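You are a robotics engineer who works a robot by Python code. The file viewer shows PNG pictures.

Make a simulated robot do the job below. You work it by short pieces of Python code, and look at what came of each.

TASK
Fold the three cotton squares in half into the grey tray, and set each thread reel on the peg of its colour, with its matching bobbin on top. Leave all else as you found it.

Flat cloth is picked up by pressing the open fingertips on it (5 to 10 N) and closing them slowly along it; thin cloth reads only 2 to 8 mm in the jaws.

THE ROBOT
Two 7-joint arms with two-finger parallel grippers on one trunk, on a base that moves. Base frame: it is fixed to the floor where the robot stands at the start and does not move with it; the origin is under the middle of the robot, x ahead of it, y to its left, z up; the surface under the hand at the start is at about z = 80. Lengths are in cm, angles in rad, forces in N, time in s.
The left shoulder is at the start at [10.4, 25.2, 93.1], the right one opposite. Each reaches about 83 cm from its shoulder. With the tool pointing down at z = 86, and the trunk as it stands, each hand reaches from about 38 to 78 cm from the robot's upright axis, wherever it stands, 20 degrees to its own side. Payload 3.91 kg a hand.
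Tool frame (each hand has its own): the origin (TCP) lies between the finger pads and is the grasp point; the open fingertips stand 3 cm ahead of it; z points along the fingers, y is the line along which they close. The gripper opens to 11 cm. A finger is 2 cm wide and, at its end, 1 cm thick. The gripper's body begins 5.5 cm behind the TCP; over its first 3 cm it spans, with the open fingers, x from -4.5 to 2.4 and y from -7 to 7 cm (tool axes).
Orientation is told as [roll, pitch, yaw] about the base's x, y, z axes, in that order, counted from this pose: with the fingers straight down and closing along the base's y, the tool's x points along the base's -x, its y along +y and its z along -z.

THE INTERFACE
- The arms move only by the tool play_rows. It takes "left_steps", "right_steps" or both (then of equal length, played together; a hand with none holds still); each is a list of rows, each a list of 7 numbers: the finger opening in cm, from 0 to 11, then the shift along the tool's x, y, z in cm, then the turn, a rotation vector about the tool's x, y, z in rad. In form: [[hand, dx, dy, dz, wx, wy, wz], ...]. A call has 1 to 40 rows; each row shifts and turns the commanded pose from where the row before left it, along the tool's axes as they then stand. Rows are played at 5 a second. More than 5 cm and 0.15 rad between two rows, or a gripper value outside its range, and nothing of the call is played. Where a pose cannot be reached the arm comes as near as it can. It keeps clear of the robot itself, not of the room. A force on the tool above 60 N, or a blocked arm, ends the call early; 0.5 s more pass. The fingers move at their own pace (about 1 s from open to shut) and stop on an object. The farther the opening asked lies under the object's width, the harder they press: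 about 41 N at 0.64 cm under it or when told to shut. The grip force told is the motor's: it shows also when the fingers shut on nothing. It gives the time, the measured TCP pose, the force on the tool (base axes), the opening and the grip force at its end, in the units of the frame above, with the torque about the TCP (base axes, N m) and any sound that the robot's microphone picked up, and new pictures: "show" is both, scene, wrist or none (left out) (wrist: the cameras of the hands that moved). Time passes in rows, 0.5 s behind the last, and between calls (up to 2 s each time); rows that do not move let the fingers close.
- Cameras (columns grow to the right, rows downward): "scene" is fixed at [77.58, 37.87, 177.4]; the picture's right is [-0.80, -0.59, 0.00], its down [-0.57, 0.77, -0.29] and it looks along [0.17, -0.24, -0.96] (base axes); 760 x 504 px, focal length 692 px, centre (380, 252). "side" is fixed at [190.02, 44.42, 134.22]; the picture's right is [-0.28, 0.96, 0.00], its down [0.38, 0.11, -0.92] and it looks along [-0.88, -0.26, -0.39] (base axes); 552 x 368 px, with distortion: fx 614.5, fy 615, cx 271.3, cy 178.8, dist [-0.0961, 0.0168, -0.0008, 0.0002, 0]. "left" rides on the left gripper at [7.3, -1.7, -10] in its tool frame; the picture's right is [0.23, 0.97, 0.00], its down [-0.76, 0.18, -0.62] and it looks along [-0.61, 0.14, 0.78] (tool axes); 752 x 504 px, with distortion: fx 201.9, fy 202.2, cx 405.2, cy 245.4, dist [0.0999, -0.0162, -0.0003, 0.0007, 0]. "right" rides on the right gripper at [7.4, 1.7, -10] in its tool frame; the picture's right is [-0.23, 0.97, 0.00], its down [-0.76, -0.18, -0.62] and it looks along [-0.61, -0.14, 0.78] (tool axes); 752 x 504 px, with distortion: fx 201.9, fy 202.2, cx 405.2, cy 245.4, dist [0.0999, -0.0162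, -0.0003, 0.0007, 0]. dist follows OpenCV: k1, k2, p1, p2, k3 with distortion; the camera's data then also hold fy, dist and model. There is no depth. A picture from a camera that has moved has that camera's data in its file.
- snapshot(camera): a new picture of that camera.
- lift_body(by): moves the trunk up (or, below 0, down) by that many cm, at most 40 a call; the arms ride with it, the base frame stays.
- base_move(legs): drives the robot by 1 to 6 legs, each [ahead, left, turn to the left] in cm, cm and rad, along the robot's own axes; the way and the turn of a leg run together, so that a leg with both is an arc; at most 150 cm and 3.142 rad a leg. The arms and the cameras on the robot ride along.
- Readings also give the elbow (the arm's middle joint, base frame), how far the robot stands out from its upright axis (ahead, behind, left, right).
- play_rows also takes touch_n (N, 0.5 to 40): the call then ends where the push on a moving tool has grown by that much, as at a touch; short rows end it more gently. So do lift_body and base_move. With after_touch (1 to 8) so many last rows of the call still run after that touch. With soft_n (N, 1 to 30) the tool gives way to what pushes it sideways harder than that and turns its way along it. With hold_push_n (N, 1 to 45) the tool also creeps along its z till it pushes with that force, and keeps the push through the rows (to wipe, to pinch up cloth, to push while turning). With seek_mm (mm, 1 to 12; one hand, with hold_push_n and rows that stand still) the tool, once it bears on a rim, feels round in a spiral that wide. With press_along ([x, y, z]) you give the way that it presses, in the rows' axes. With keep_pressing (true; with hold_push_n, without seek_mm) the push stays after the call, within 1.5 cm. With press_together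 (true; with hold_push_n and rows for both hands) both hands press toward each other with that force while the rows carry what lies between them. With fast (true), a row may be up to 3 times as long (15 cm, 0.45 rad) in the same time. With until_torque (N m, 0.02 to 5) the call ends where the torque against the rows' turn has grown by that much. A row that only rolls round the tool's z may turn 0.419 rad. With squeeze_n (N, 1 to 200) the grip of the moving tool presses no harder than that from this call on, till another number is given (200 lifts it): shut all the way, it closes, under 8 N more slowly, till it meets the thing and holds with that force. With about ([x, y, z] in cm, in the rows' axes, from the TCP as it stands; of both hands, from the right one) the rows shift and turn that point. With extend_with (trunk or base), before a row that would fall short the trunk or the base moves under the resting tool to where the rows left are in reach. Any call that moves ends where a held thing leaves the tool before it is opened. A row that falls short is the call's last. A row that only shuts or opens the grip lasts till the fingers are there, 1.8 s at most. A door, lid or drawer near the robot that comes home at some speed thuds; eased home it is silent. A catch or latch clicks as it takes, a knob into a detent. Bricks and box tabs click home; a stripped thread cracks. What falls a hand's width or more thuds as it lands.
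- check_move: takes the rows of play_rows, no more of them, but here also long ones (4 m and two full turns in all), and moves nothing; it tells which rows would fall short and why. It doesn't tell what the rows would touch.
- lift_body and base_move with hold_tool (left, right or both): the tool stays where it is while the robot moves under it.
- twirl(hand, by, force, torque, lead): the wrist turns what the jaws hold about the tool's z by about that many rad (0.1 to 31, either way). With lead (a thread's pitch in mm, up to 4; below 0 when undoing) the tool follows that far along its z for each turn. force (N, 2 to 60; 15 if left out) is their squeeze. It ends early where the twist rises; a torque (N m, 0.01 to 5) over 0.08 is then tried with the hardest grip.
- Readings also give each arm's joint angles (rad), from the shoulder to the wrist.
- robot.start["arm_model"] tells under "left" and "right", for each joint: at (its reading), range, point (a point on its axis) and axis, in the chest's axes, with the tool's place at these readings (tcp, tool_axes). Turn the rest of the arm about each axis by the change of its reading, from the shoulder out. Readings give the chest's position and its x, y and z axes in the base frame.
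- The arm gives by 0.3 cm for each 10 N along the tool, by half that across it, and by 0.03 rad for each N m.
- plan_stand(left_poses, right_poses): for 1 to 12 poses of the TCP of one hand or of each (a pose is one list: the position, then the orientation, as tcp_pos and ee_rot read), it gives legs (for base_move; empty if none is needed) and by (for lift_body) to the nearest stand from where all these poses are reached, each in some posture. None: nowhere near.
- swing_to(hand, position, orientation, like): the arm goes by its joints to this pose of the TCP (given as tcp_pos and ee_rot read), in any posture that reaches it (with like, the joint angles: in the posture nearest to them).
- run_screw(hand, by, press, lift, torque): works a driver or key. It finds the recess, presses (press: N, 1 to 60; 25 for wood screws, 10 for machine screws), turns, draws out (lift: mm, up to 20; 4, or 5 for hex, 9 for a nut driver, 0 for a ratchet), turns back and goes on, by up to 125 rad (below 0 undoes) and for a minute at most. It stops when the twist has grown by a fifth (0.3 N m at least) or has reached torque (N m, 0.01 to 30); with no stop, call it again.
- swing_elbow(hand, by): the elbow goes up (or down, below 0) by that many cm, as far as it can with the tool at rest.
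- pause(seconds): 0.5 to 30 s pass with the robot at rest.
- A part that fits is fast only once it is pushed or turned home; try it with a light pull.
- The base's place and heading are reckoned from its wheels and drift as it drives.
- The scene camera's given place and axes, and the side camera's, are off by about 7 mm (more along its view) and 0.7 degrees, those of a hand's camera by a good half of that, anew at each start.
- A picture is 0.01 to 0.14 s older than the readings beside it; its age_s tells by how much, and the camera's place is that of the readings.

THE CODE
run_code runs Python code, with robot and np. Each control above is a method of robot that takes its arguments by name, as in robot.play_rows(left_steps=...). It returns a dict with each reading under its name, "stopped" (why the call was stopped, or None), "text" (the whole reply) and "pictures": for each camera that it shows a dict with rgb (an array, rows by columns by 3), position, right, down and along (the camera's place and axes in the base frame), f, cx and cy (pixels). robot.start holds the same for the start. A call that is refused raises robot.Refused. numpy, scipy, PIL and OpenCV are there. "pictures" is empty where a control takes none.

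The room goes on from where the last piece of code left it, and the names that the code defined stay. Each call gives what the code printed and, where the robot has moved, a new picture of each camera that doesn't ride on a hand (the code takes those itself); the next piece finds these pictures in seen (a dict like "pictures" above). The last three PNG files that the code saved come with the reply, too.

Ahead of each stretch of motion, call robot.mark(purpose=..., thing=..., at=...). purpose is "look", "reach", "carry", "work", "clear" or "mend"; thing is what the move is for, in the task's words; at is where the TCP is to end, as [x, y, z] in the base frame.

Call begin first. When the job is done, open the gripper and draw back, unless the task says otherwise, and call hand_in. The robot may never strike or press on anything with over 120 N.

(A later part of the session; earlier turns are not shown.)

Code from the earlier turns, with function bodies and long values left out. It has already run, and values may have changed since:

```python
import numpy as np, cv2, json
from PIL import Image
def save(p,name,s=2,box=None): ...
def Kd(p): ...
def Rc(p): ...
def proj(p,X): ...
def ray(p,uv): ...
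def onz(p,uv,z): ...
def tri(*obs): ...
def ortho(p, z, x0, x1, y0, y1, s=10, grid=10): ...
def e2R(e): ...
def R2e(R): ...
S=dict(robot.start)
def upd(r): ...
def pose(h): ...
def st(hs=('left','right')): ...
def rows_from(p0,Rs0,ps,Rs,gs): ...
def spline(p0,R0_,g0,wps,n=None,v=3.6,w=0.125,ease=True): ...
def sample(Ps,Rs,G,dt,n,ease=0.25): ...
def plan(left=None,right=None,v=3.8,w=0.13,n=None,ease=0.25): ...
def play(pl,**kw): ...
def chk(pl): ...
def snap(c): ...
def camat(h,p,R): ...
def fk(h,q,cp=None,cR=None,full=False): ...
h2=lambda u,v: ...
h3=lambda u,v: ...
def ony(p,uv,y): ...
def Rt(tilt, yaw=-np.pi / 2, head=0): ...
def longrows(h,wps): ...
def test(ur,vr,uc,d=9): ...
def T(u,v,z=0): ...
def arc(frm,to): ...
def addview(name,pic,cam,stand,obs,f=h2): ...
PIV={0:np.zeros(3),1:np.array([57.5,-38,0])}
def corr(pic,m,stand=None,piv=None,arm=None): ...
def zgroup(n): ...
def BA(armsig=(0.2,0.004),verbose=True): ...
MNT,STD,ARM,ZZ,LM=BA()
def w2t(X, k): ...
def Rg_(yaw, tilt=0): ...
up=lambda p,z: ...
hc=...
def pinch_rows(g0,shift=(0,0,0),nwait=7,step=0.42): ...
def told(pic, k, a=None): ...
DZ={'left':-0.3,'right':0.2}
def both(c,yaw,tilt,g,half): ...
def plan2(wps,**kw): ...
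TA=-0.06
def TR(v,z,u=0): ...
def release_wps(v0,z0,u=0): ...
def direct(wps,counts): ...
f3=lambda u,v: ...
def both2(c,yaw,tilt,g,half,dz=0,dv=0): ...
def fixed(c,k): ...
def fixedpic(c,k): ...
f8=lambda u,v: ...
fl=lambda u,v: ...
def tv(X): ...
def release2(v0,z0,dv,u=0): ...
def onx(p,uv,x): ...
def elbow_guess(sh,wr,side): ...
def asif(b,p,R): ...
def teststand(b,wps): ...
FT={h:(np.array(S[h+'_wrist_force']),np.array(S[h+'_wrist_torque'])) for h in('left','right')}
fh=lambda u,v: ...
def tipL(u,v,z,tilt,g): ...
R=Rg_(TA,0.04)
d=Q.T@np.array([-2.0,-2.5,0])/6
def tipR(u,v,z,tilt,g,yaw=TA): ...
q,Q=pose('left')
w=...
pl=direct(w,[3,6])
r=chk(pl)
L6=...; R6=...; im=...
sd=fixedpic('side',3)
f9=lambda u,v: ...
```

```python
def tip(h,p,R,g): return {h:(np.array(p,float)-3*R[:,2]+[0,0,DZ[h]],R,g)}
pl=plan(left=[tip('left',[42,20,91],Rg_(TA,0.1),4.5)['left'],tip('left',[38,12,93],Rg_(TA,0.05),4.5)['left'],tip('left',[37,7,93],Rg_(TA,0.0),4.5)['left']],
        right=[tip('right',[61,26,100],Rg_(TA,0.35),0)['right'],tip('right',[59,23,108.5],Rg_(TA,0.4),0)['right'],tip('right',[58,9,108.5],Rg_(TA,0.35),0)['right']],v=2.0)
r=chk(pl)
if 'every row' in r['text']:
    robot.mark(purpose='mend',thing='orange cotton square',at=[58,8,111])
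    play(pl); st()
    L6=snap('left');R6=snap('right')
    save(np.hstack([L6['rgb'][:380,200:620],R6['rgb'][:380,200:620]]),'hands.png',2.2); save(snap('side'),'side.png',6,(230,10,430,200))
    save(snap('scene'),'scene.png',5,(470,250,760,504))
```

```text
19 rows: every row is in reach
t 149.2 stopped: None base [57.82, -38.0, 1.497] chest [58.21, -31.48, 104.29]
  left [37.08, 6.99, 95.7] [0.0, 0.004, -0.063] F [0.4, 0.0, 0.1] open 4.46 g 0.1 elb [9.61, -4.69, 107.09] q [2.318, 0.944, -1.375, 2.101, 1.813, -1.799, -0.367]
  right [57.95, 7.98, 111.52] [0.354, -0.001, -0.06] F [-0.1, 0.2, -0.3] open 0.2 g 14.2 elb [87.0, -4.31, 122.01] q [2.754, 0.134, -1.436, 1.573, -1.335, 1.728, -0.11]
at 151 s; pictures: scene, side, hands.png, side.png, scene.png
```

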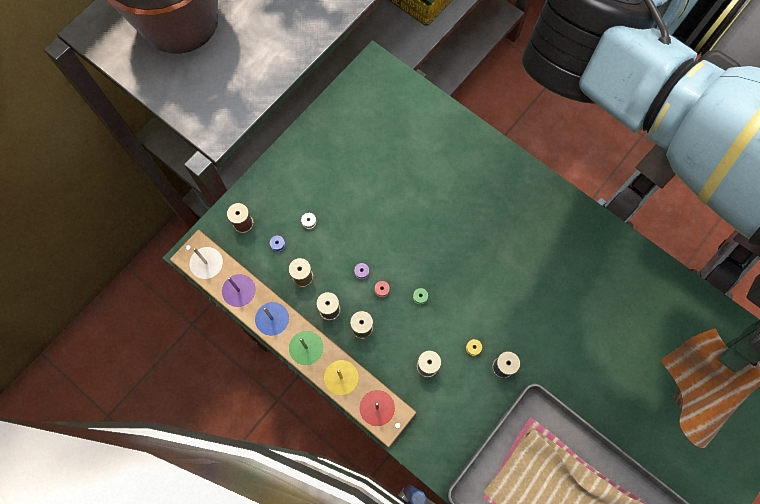

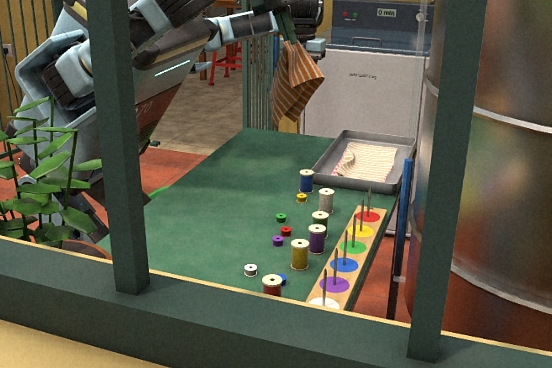

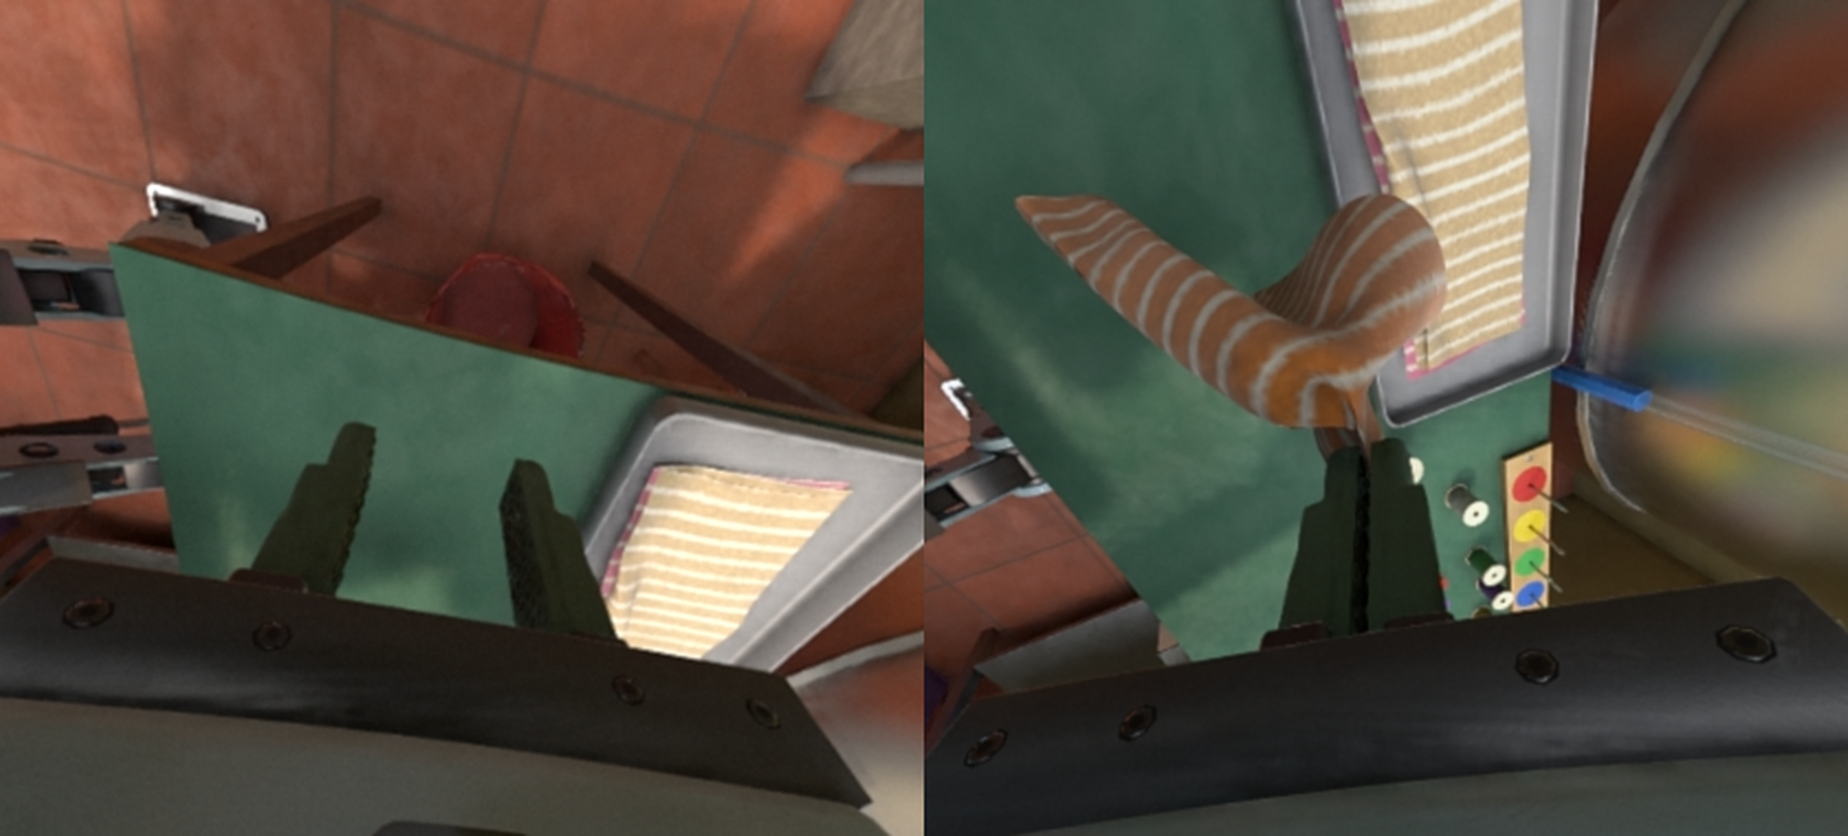

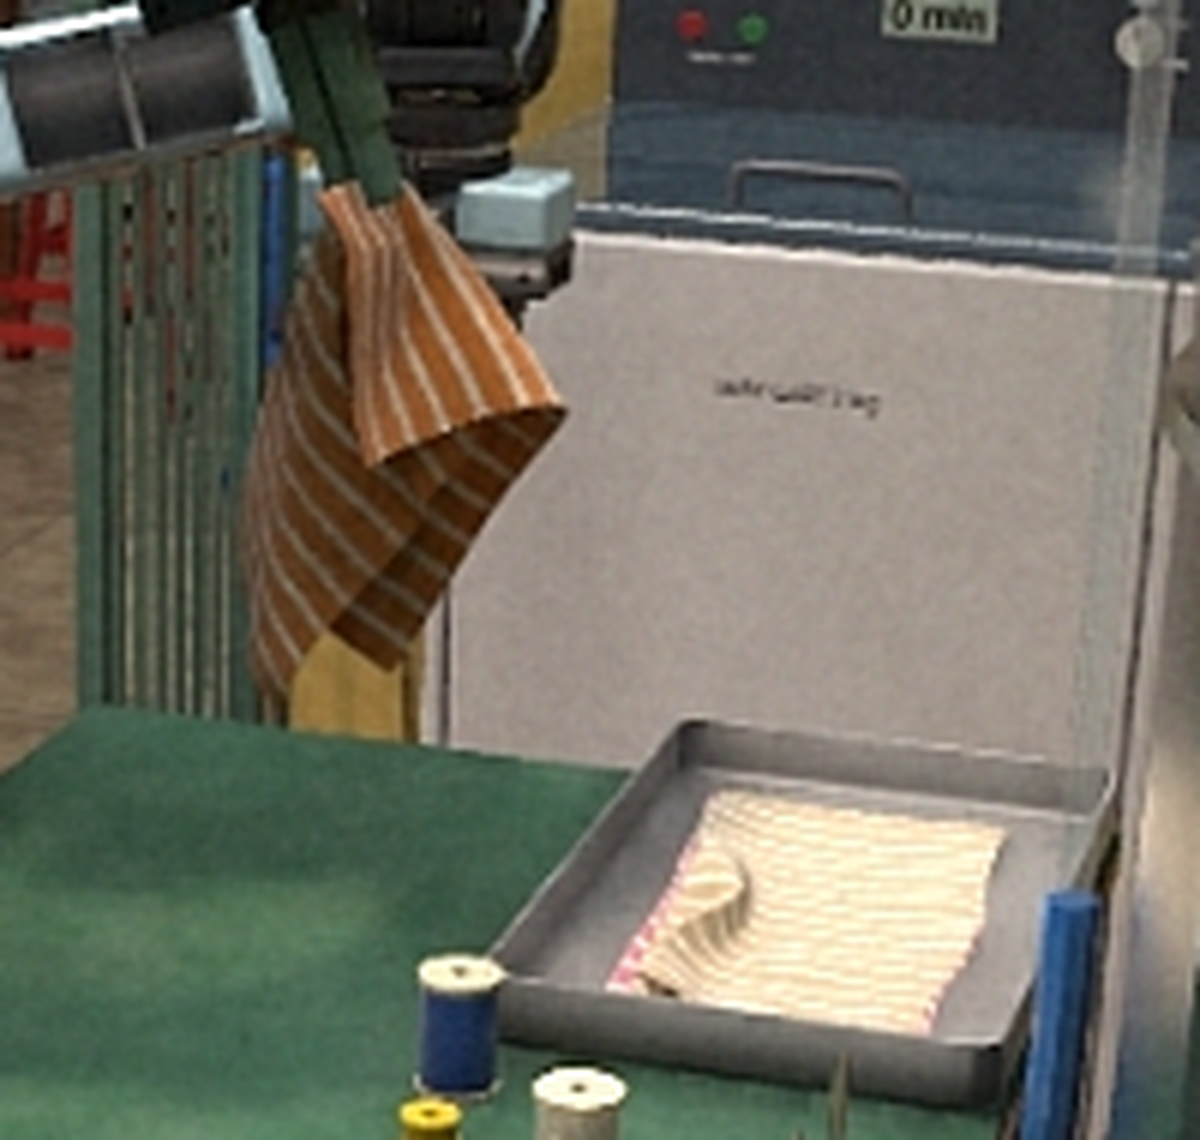

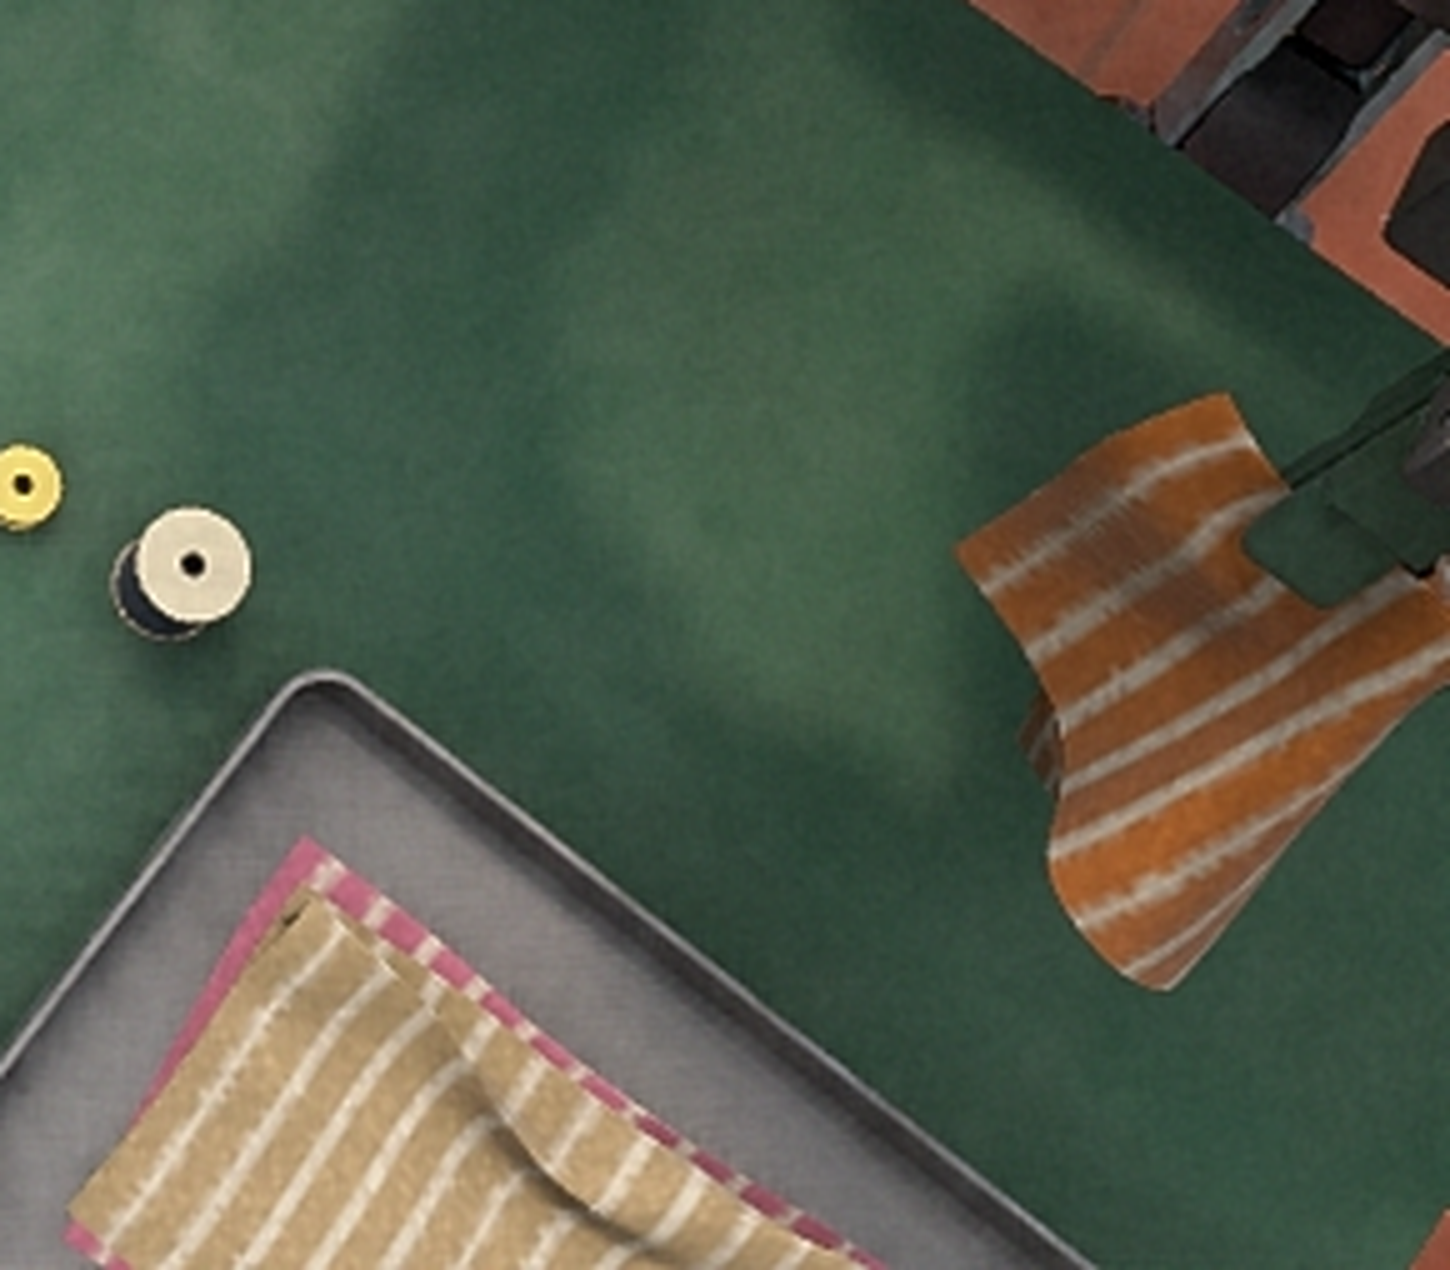

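```python
W=[([59,10.5,104],0.35),([63,8,99.5],0.38),([71,2,91],0.45),([78.5,-3,83.5],0.5)]
pl=plan(right=[tip('right',p,Rg_(TA,t),0)['right'] for p,t in W],v=1.7)
r=chk(pl)
if 'every row' in r['text']:
    robot.mark(purpose='mend',thing='orange cotton square',at=[78.5,-4.5,86.3])
    play(pl); st()
    L6=snap('left');R6=snap('right')
    save(snap('side'),'side.png',8,(150,110,340,230))
    sc=fixedpic('scene',3); Image.fromarray(ortho(sc,80.3,48,92,-14,20,s=32,grid=2)).save('o1.png')
```

```text
25 rows: right hand would fall short: row 19, 20, 21, 22, 23, 24, 25 (row 19: joint 4 at its end (1 is at the shoulder); short by 1.4 cm and 0.0 rad; the last pose is in reach with the trunk moved by 15.0 cm; with extend_with the robot looks for a place from which the rows are in reach)
at 151 s; pictures: scene, side
```

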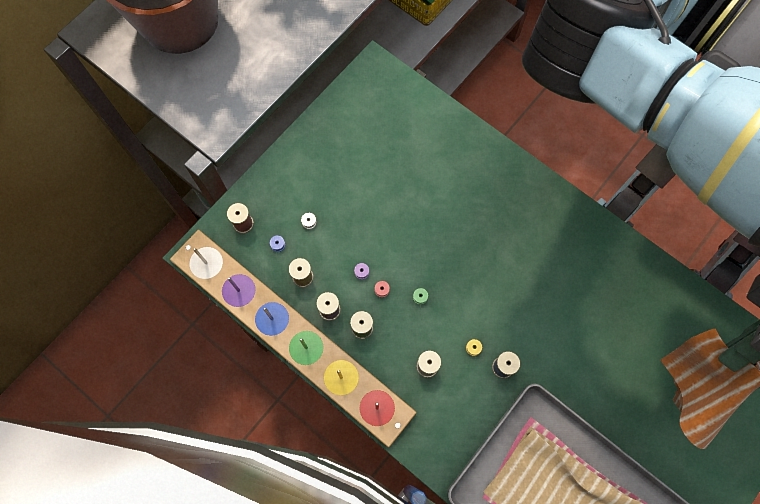

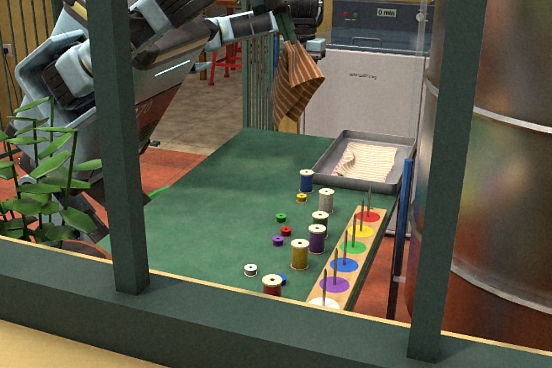

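```python
W=[([59,11.5,104],0.33),([63,9.5,99.5],0.3),([71,4,91],0.2),([78.5,-0.8,83.3],0.12)]
pl=plan(right=[tip('right',p,Rg_(TA,t),0)['right'] for p,t in W],v=1.7)
r=chk(pl)
if 'every row' in r['text']:
    robot.mark(purpose='mend',thing='orange cotton square',at=[78.5,-1.2,86.5])
    play(pl); st()
    L6=snap('left');R6=snap('right')
    save(snap('side'),'side.png',8,(150,110,340,230))
    sc=fixedpic('scene',3); Image.fromarray(ortho(sc,80.3,48,92,-14,20,s=32,grid=2)).save('o1.png')
    save(R6,'right.png',3,(150,0,650,330))
```

```text
25 rows: every row is in reach
t 156.4 stopped: None base [57.82, -38.0, 1.497] chest [58.22, -31.49, 104.3]
  left [37.08, 6.99, 95.71] [0.0, 0.004, -0.063] F [0.2, -0.2, 0.3] open 4.46 g 0.0 elb [9.61, -4.69, 107.09] q [2.318, 0.944, -1.375, 2.101, 1.813, -1.799, -0.367]
  right [78.46, -1.28, 86.42] [0.119, 0.005, -0.056] F [-0.2, 0.3, 0.3] open 0.2 g 13.8 elb [108.51, -9.89, 107.39] q [2.358, 0.866, -1.696, 2.407, -1.59, 1.484, -0.047]
at 156 s; pictures: scene, side, side.png, o1.png, right.png
```

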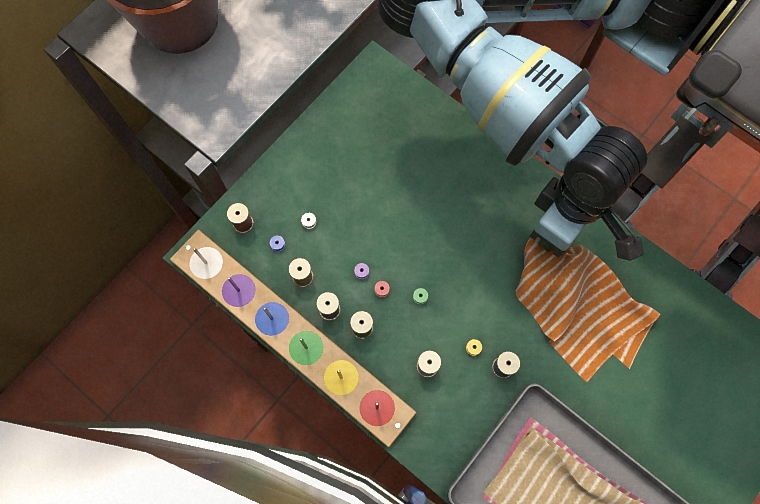

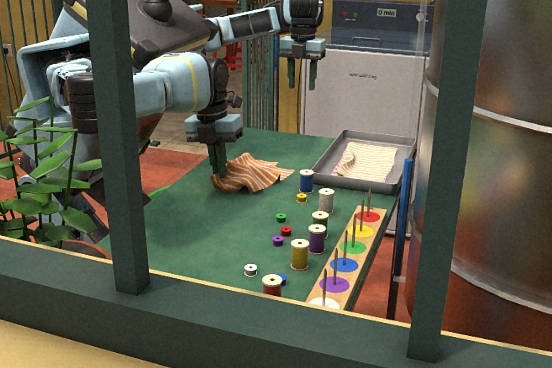

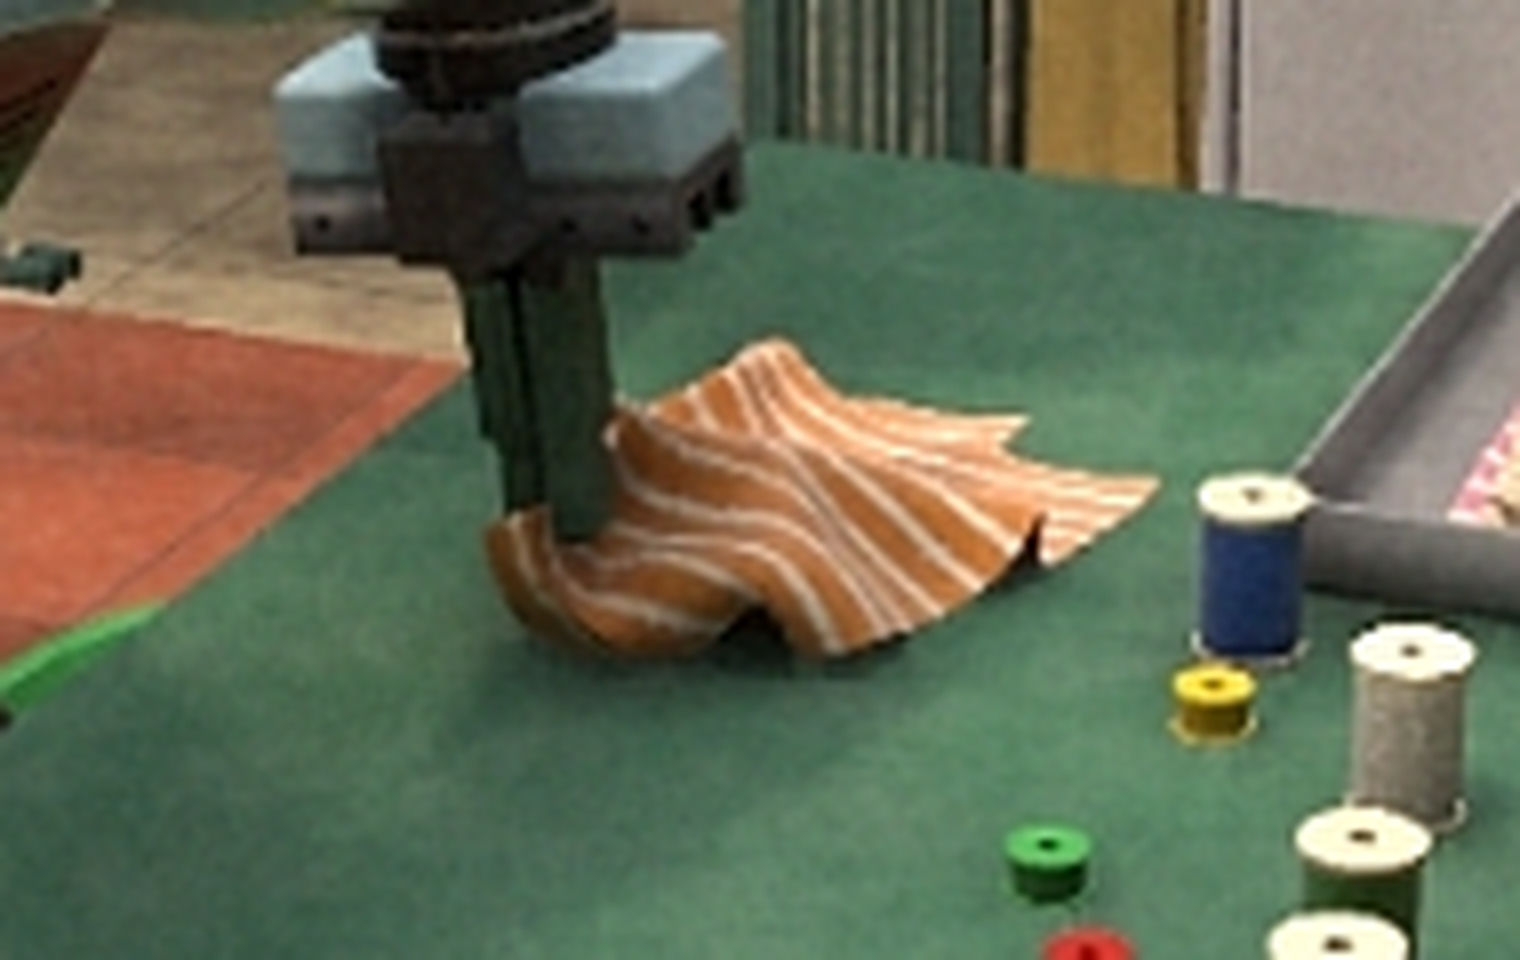

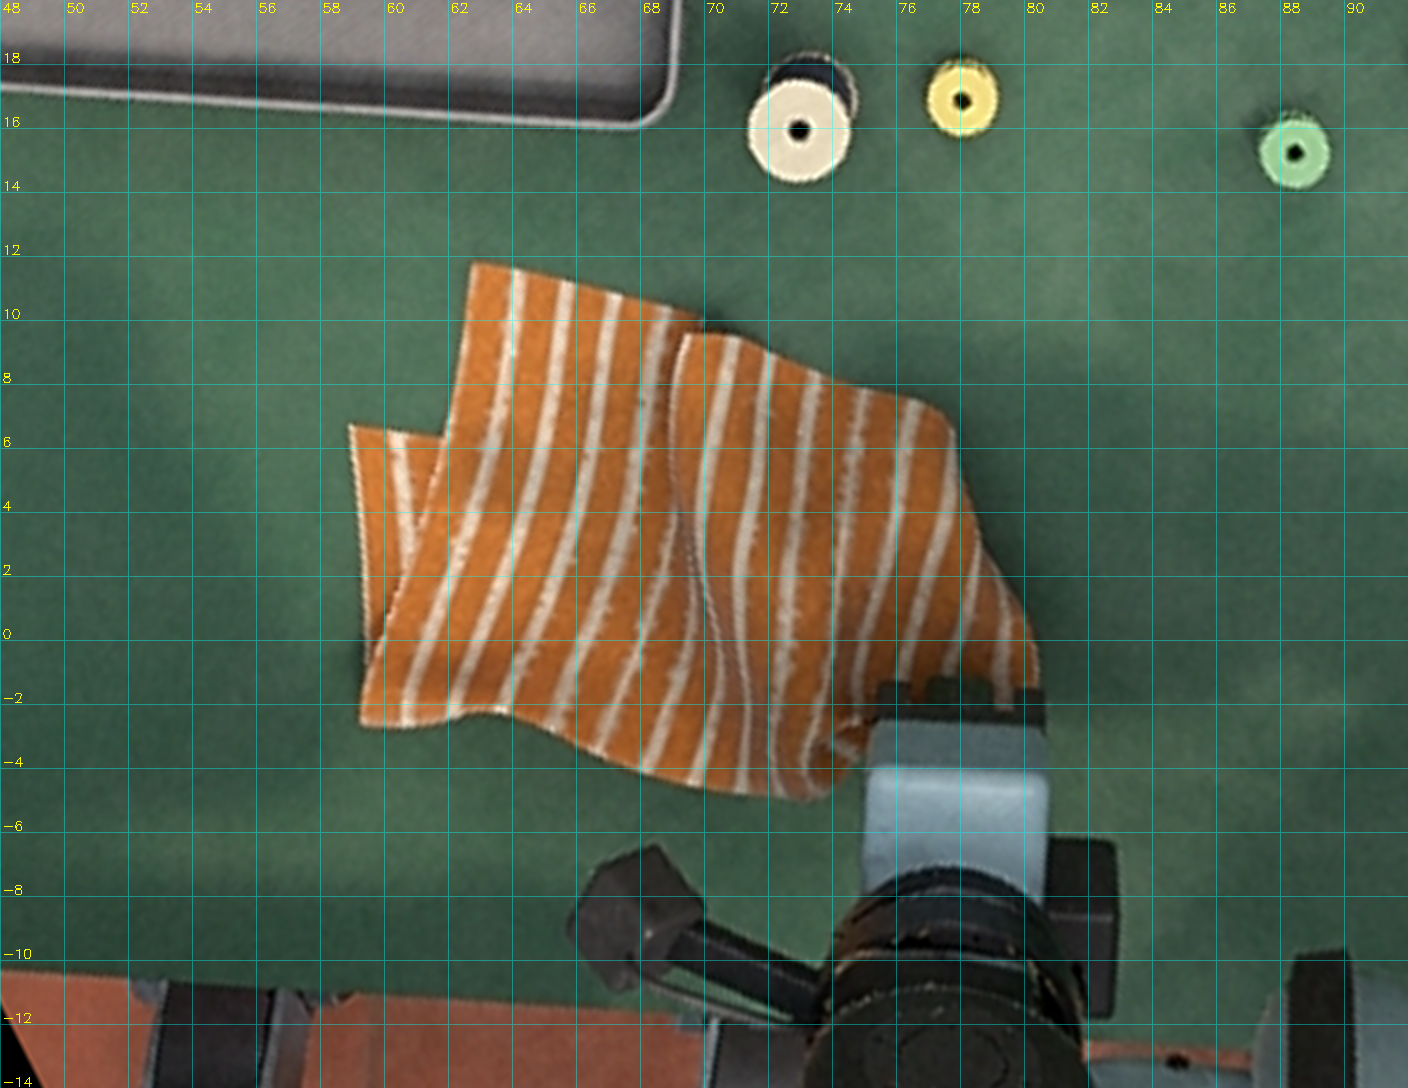

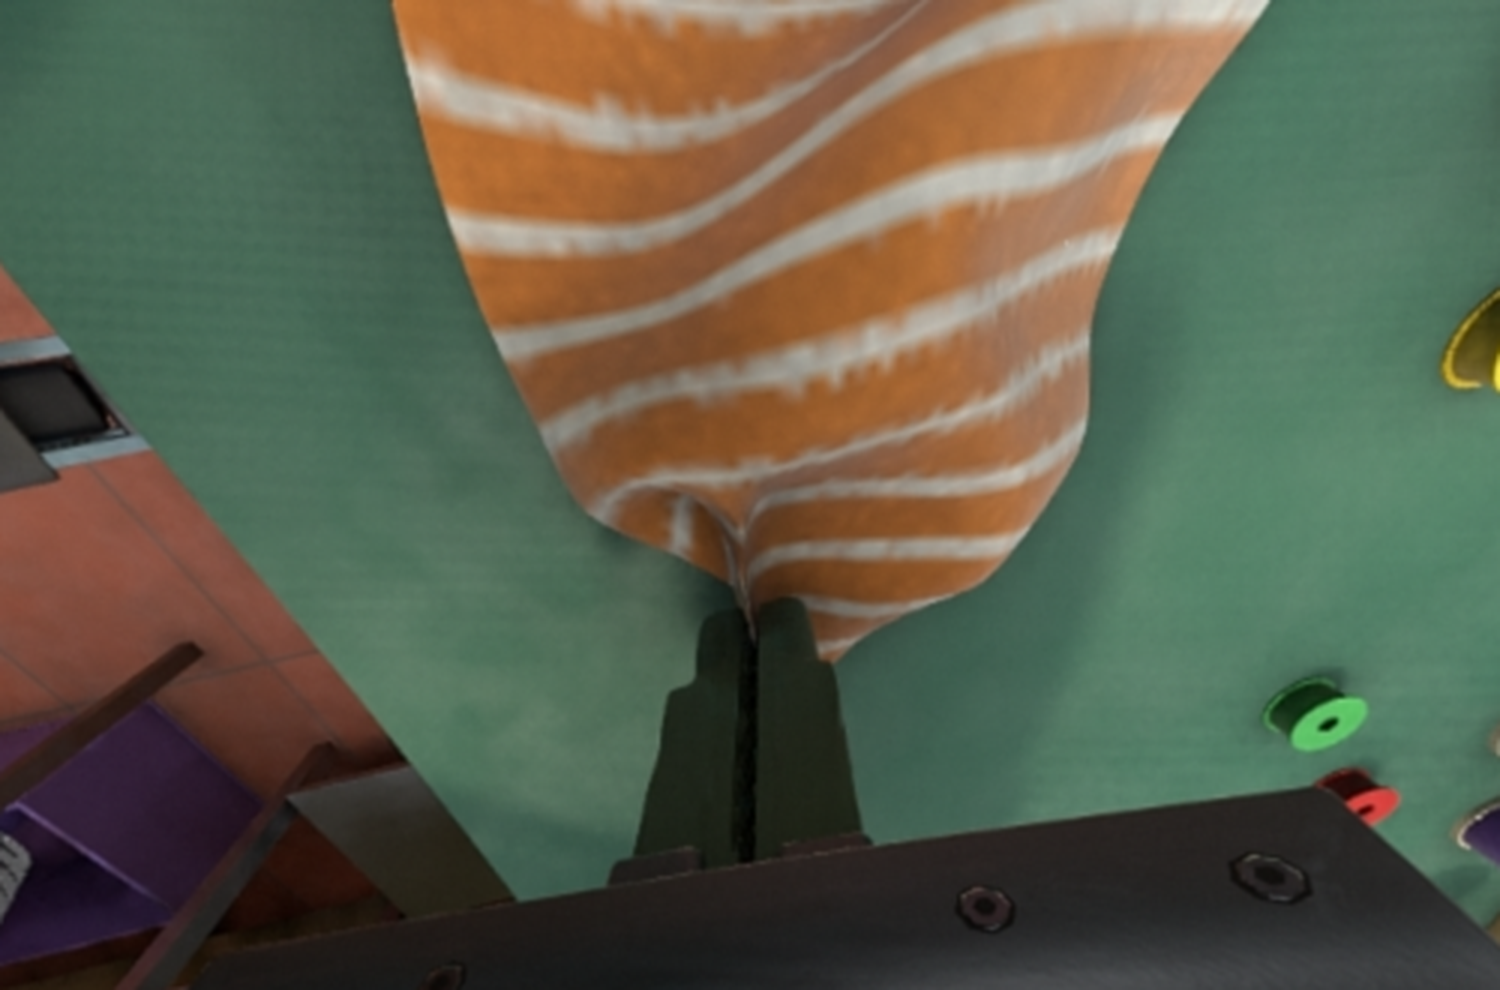

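```python
YB=-np.pi/2-0.2
pl=plan(left=[tip('left',[52,11,91],Rg_(-0.9),4.4)['left'],tip('left',[63.5,10,86.5],Rg_(YB),4.4)['left'],tip('left',[65.6,9.4,83],Rg_(YB),4.4)['left']],v=3.2)
r=chk(pl)
if 'every row' in r['text']:
    robot.mark(purpose='mend',thing='orange cotton square',at=[65.6,9.4,83])
    play(pl); st()
    L6=snap('left')
    save(L6,'left.png',3,(180,0,650,330))
    Image.fromarray(ortho(hc(L6,'left'),79.95,54,78,-4,18,s=40,grid=2)).save('o1.png')
```

```text
17 rows: every row is in reach
t 160.2 stopped: None base [57.81, -38.0, 1.497] chest [58.23, -31.47, 104.2]
  left [65.57, 9.43, 85.79] [0.0, 0.0, -1.77] F [0.2, -0.3, 0.3] open 4.46 g 0.1 elb [35.11, 5.4, 102.68] q [2.147, 0.106, -1.499, 1.571, 1.553, -1.641, -1.806]
  right [78.44, -1.26, 86.43] [0.119, 0.003, -0.058] F [-0.3, 0.2, 0.0] open 0.2 g 14.1 elb [108.51, -9.89, 107.39] q [2.36, 0.864, -1.695, 2.407, -1.588, 1.484, -0.045]
at 160 s; pictures: scene, side, left.png, o1.png
```

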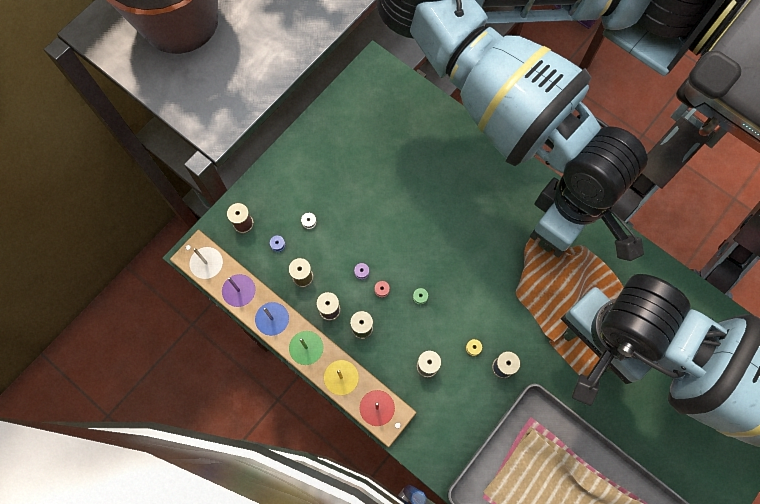

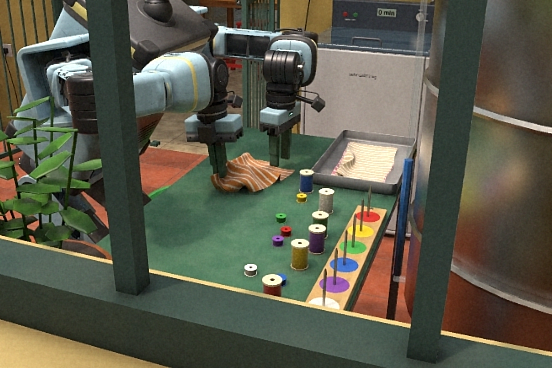

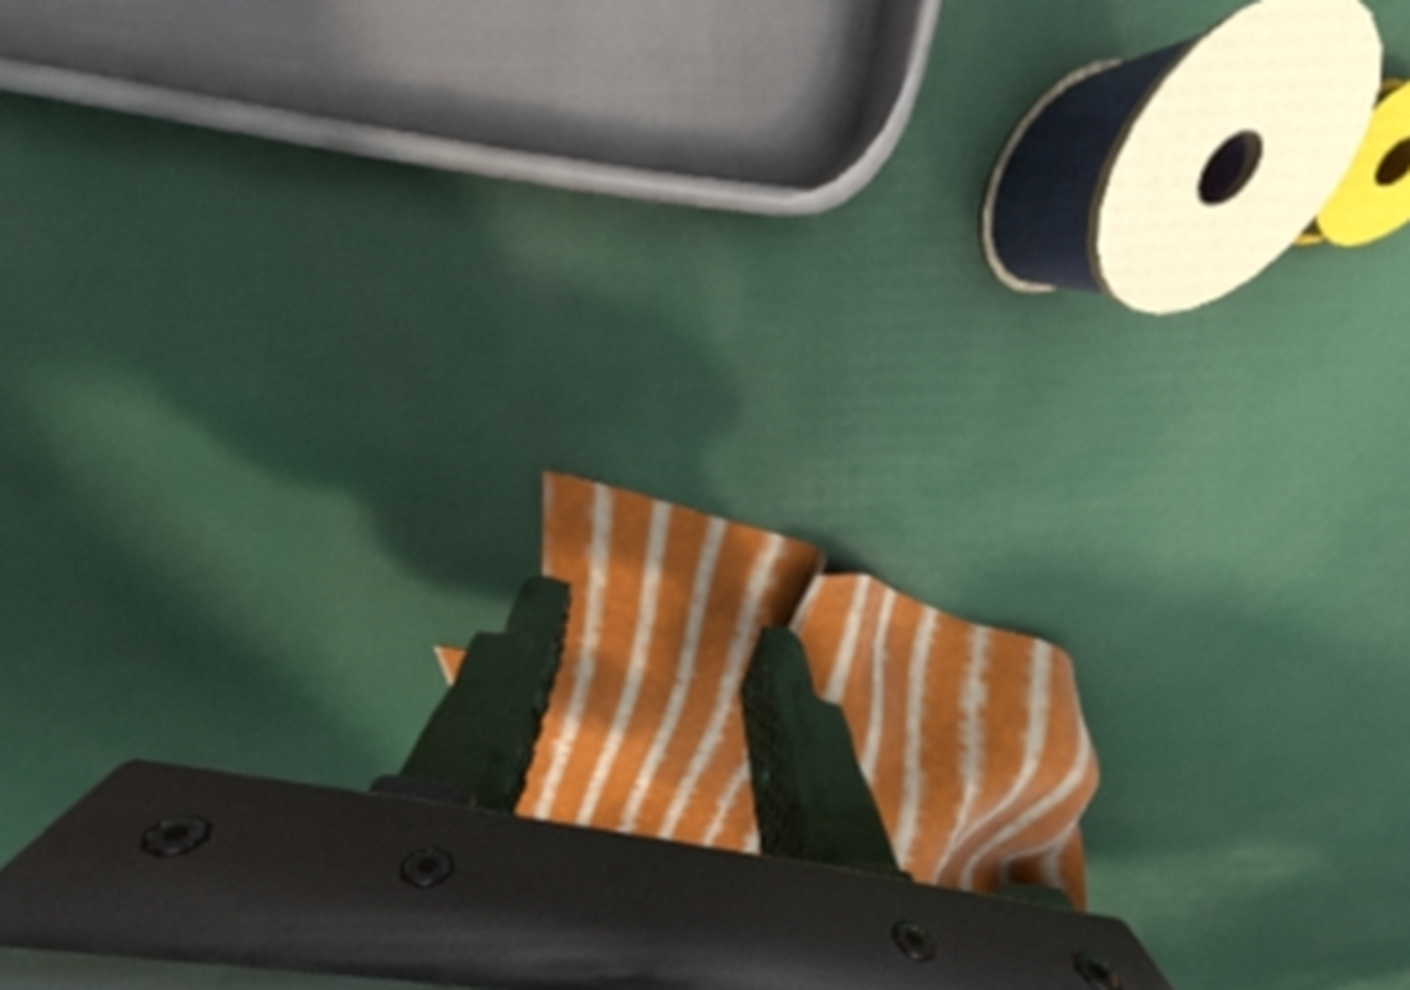

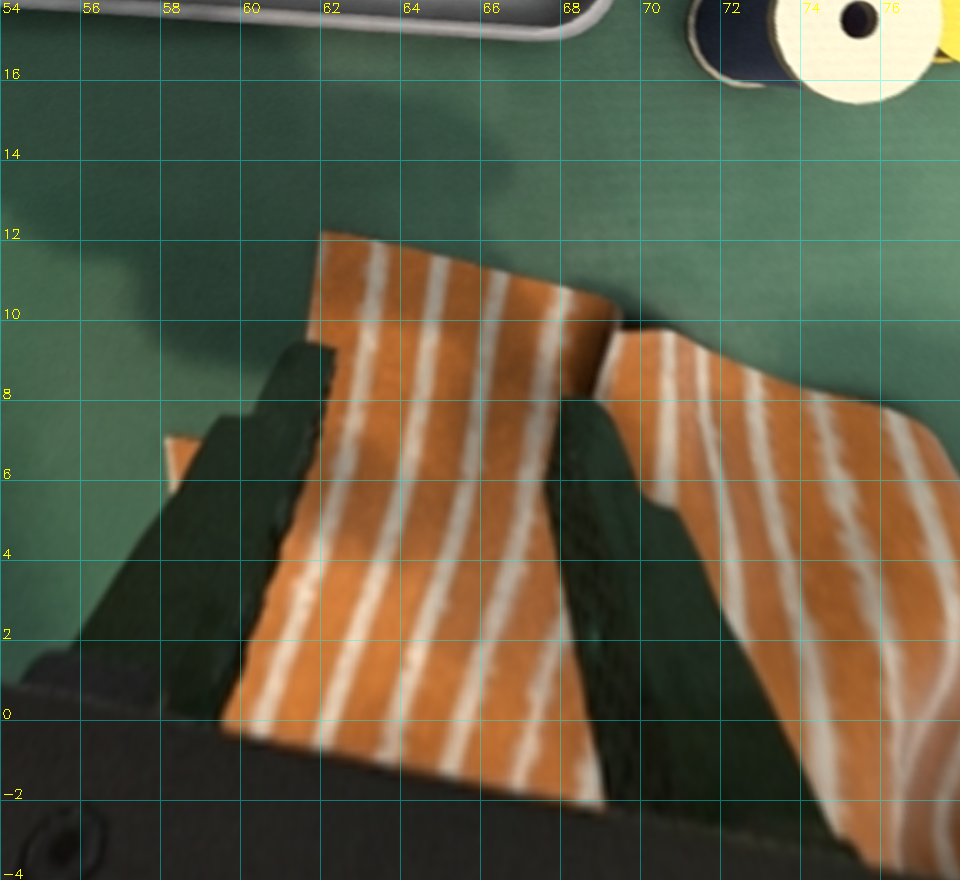

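```python
play(direct([tip('left',[65.25,9.5,80.9],Rg_(YB),4.4)],[3]))
def bal(h):
    F=np.array(S[h+'_wrist_force'])-FT[h][0];Tq=np.array(S[h+'_wrist_torque'])-FT[h][1]; R=pose(h)[1]; f=R.T@F;t=R.T@Tq
    c=(t[0]+0.03*f[1])/f[2]*100  # load centre along the tool's y
    print(h,np.round(f,1),np.round(t,2),'load centre along tool y (cm) %.2f'%c); return c
FT['left']=(np.array(S['left_wrist_force']),np.array(S['left_wrist_torque']))
r=play(dict(left_steps=[[4.4,0,0,0.2,0,0,0]]*2+[[4.4,0,0,0,0,0,0]]*3),hold_push_n=8,keep_pressing=True); st(('left',)); c=bal('left')
```

```text
t 162.4 stopped: None base [57.81, -38.01, 1.497] chest [58.23, -31.52, 104.21]
  left [65.26, 9.46, 82.87] [-0.003, 0.002, -1.77] F [0.6, -0.6, 7.1] open 4.46 g 0.3 elb [34.8, 5.31, 101.0] q [2.098, 0.117, -1.531, 1.58, 1.503, -1.607, -1.808]
left [-0.3  0.5 -6.8] [ 0.16  0.02 -0.01] load centre along tool y (cm) -2.51
at 162 s; pictures: scene, side
```

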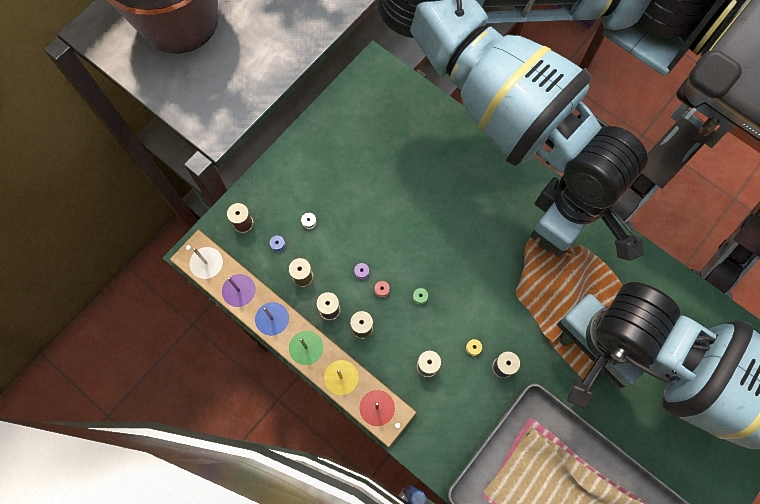

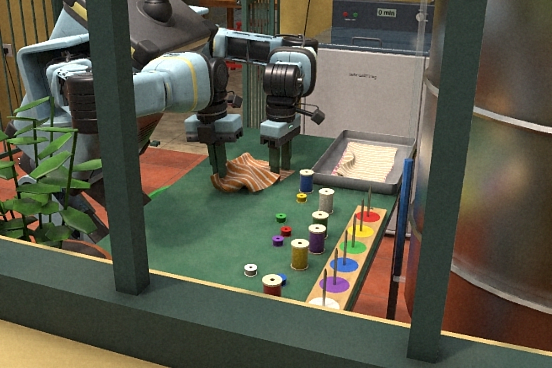

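```python
import inspect
st('lr') if False else None
print(S.keys())
p=snap('scene'); save(p,'scene.png',2)
p=snap('left'); save(p,'left.png',2)
p=snap('side'); save(p,'side.png',2)
```

```text
dict_keys(['stopped', 'text', 'clock', 'left_tcp_pos', 'left_ee_rot', 'left_wrist_force', 'left_wrist_torque', 'left_opening', 'left_gripper_force', 'left_joint angles', 'left_elbow', 'right_tcp_pos', 'right_ee_rot', 'right_wrist_force', 'right_wrist_torque', 'right_opening', 'right_gripper_force', 'right_joint angles', 'right_elbow', 'trunk travel left (down, up)', 'robot x, y, heading', 'stands out', 'chest position', 'chest axes', 'pictures', 'arm_model', "left joints allow a turn about the tool's z of", "right joints allow a turn about the tool's z of", 'cut short', 'left_mean force', 'right_mean force', 'stopped in row 11 (right hand)', 'right_still pressing with', 'left_still pressing with'])
at 162 s; pictures: scene.png, left.png, side.png
```

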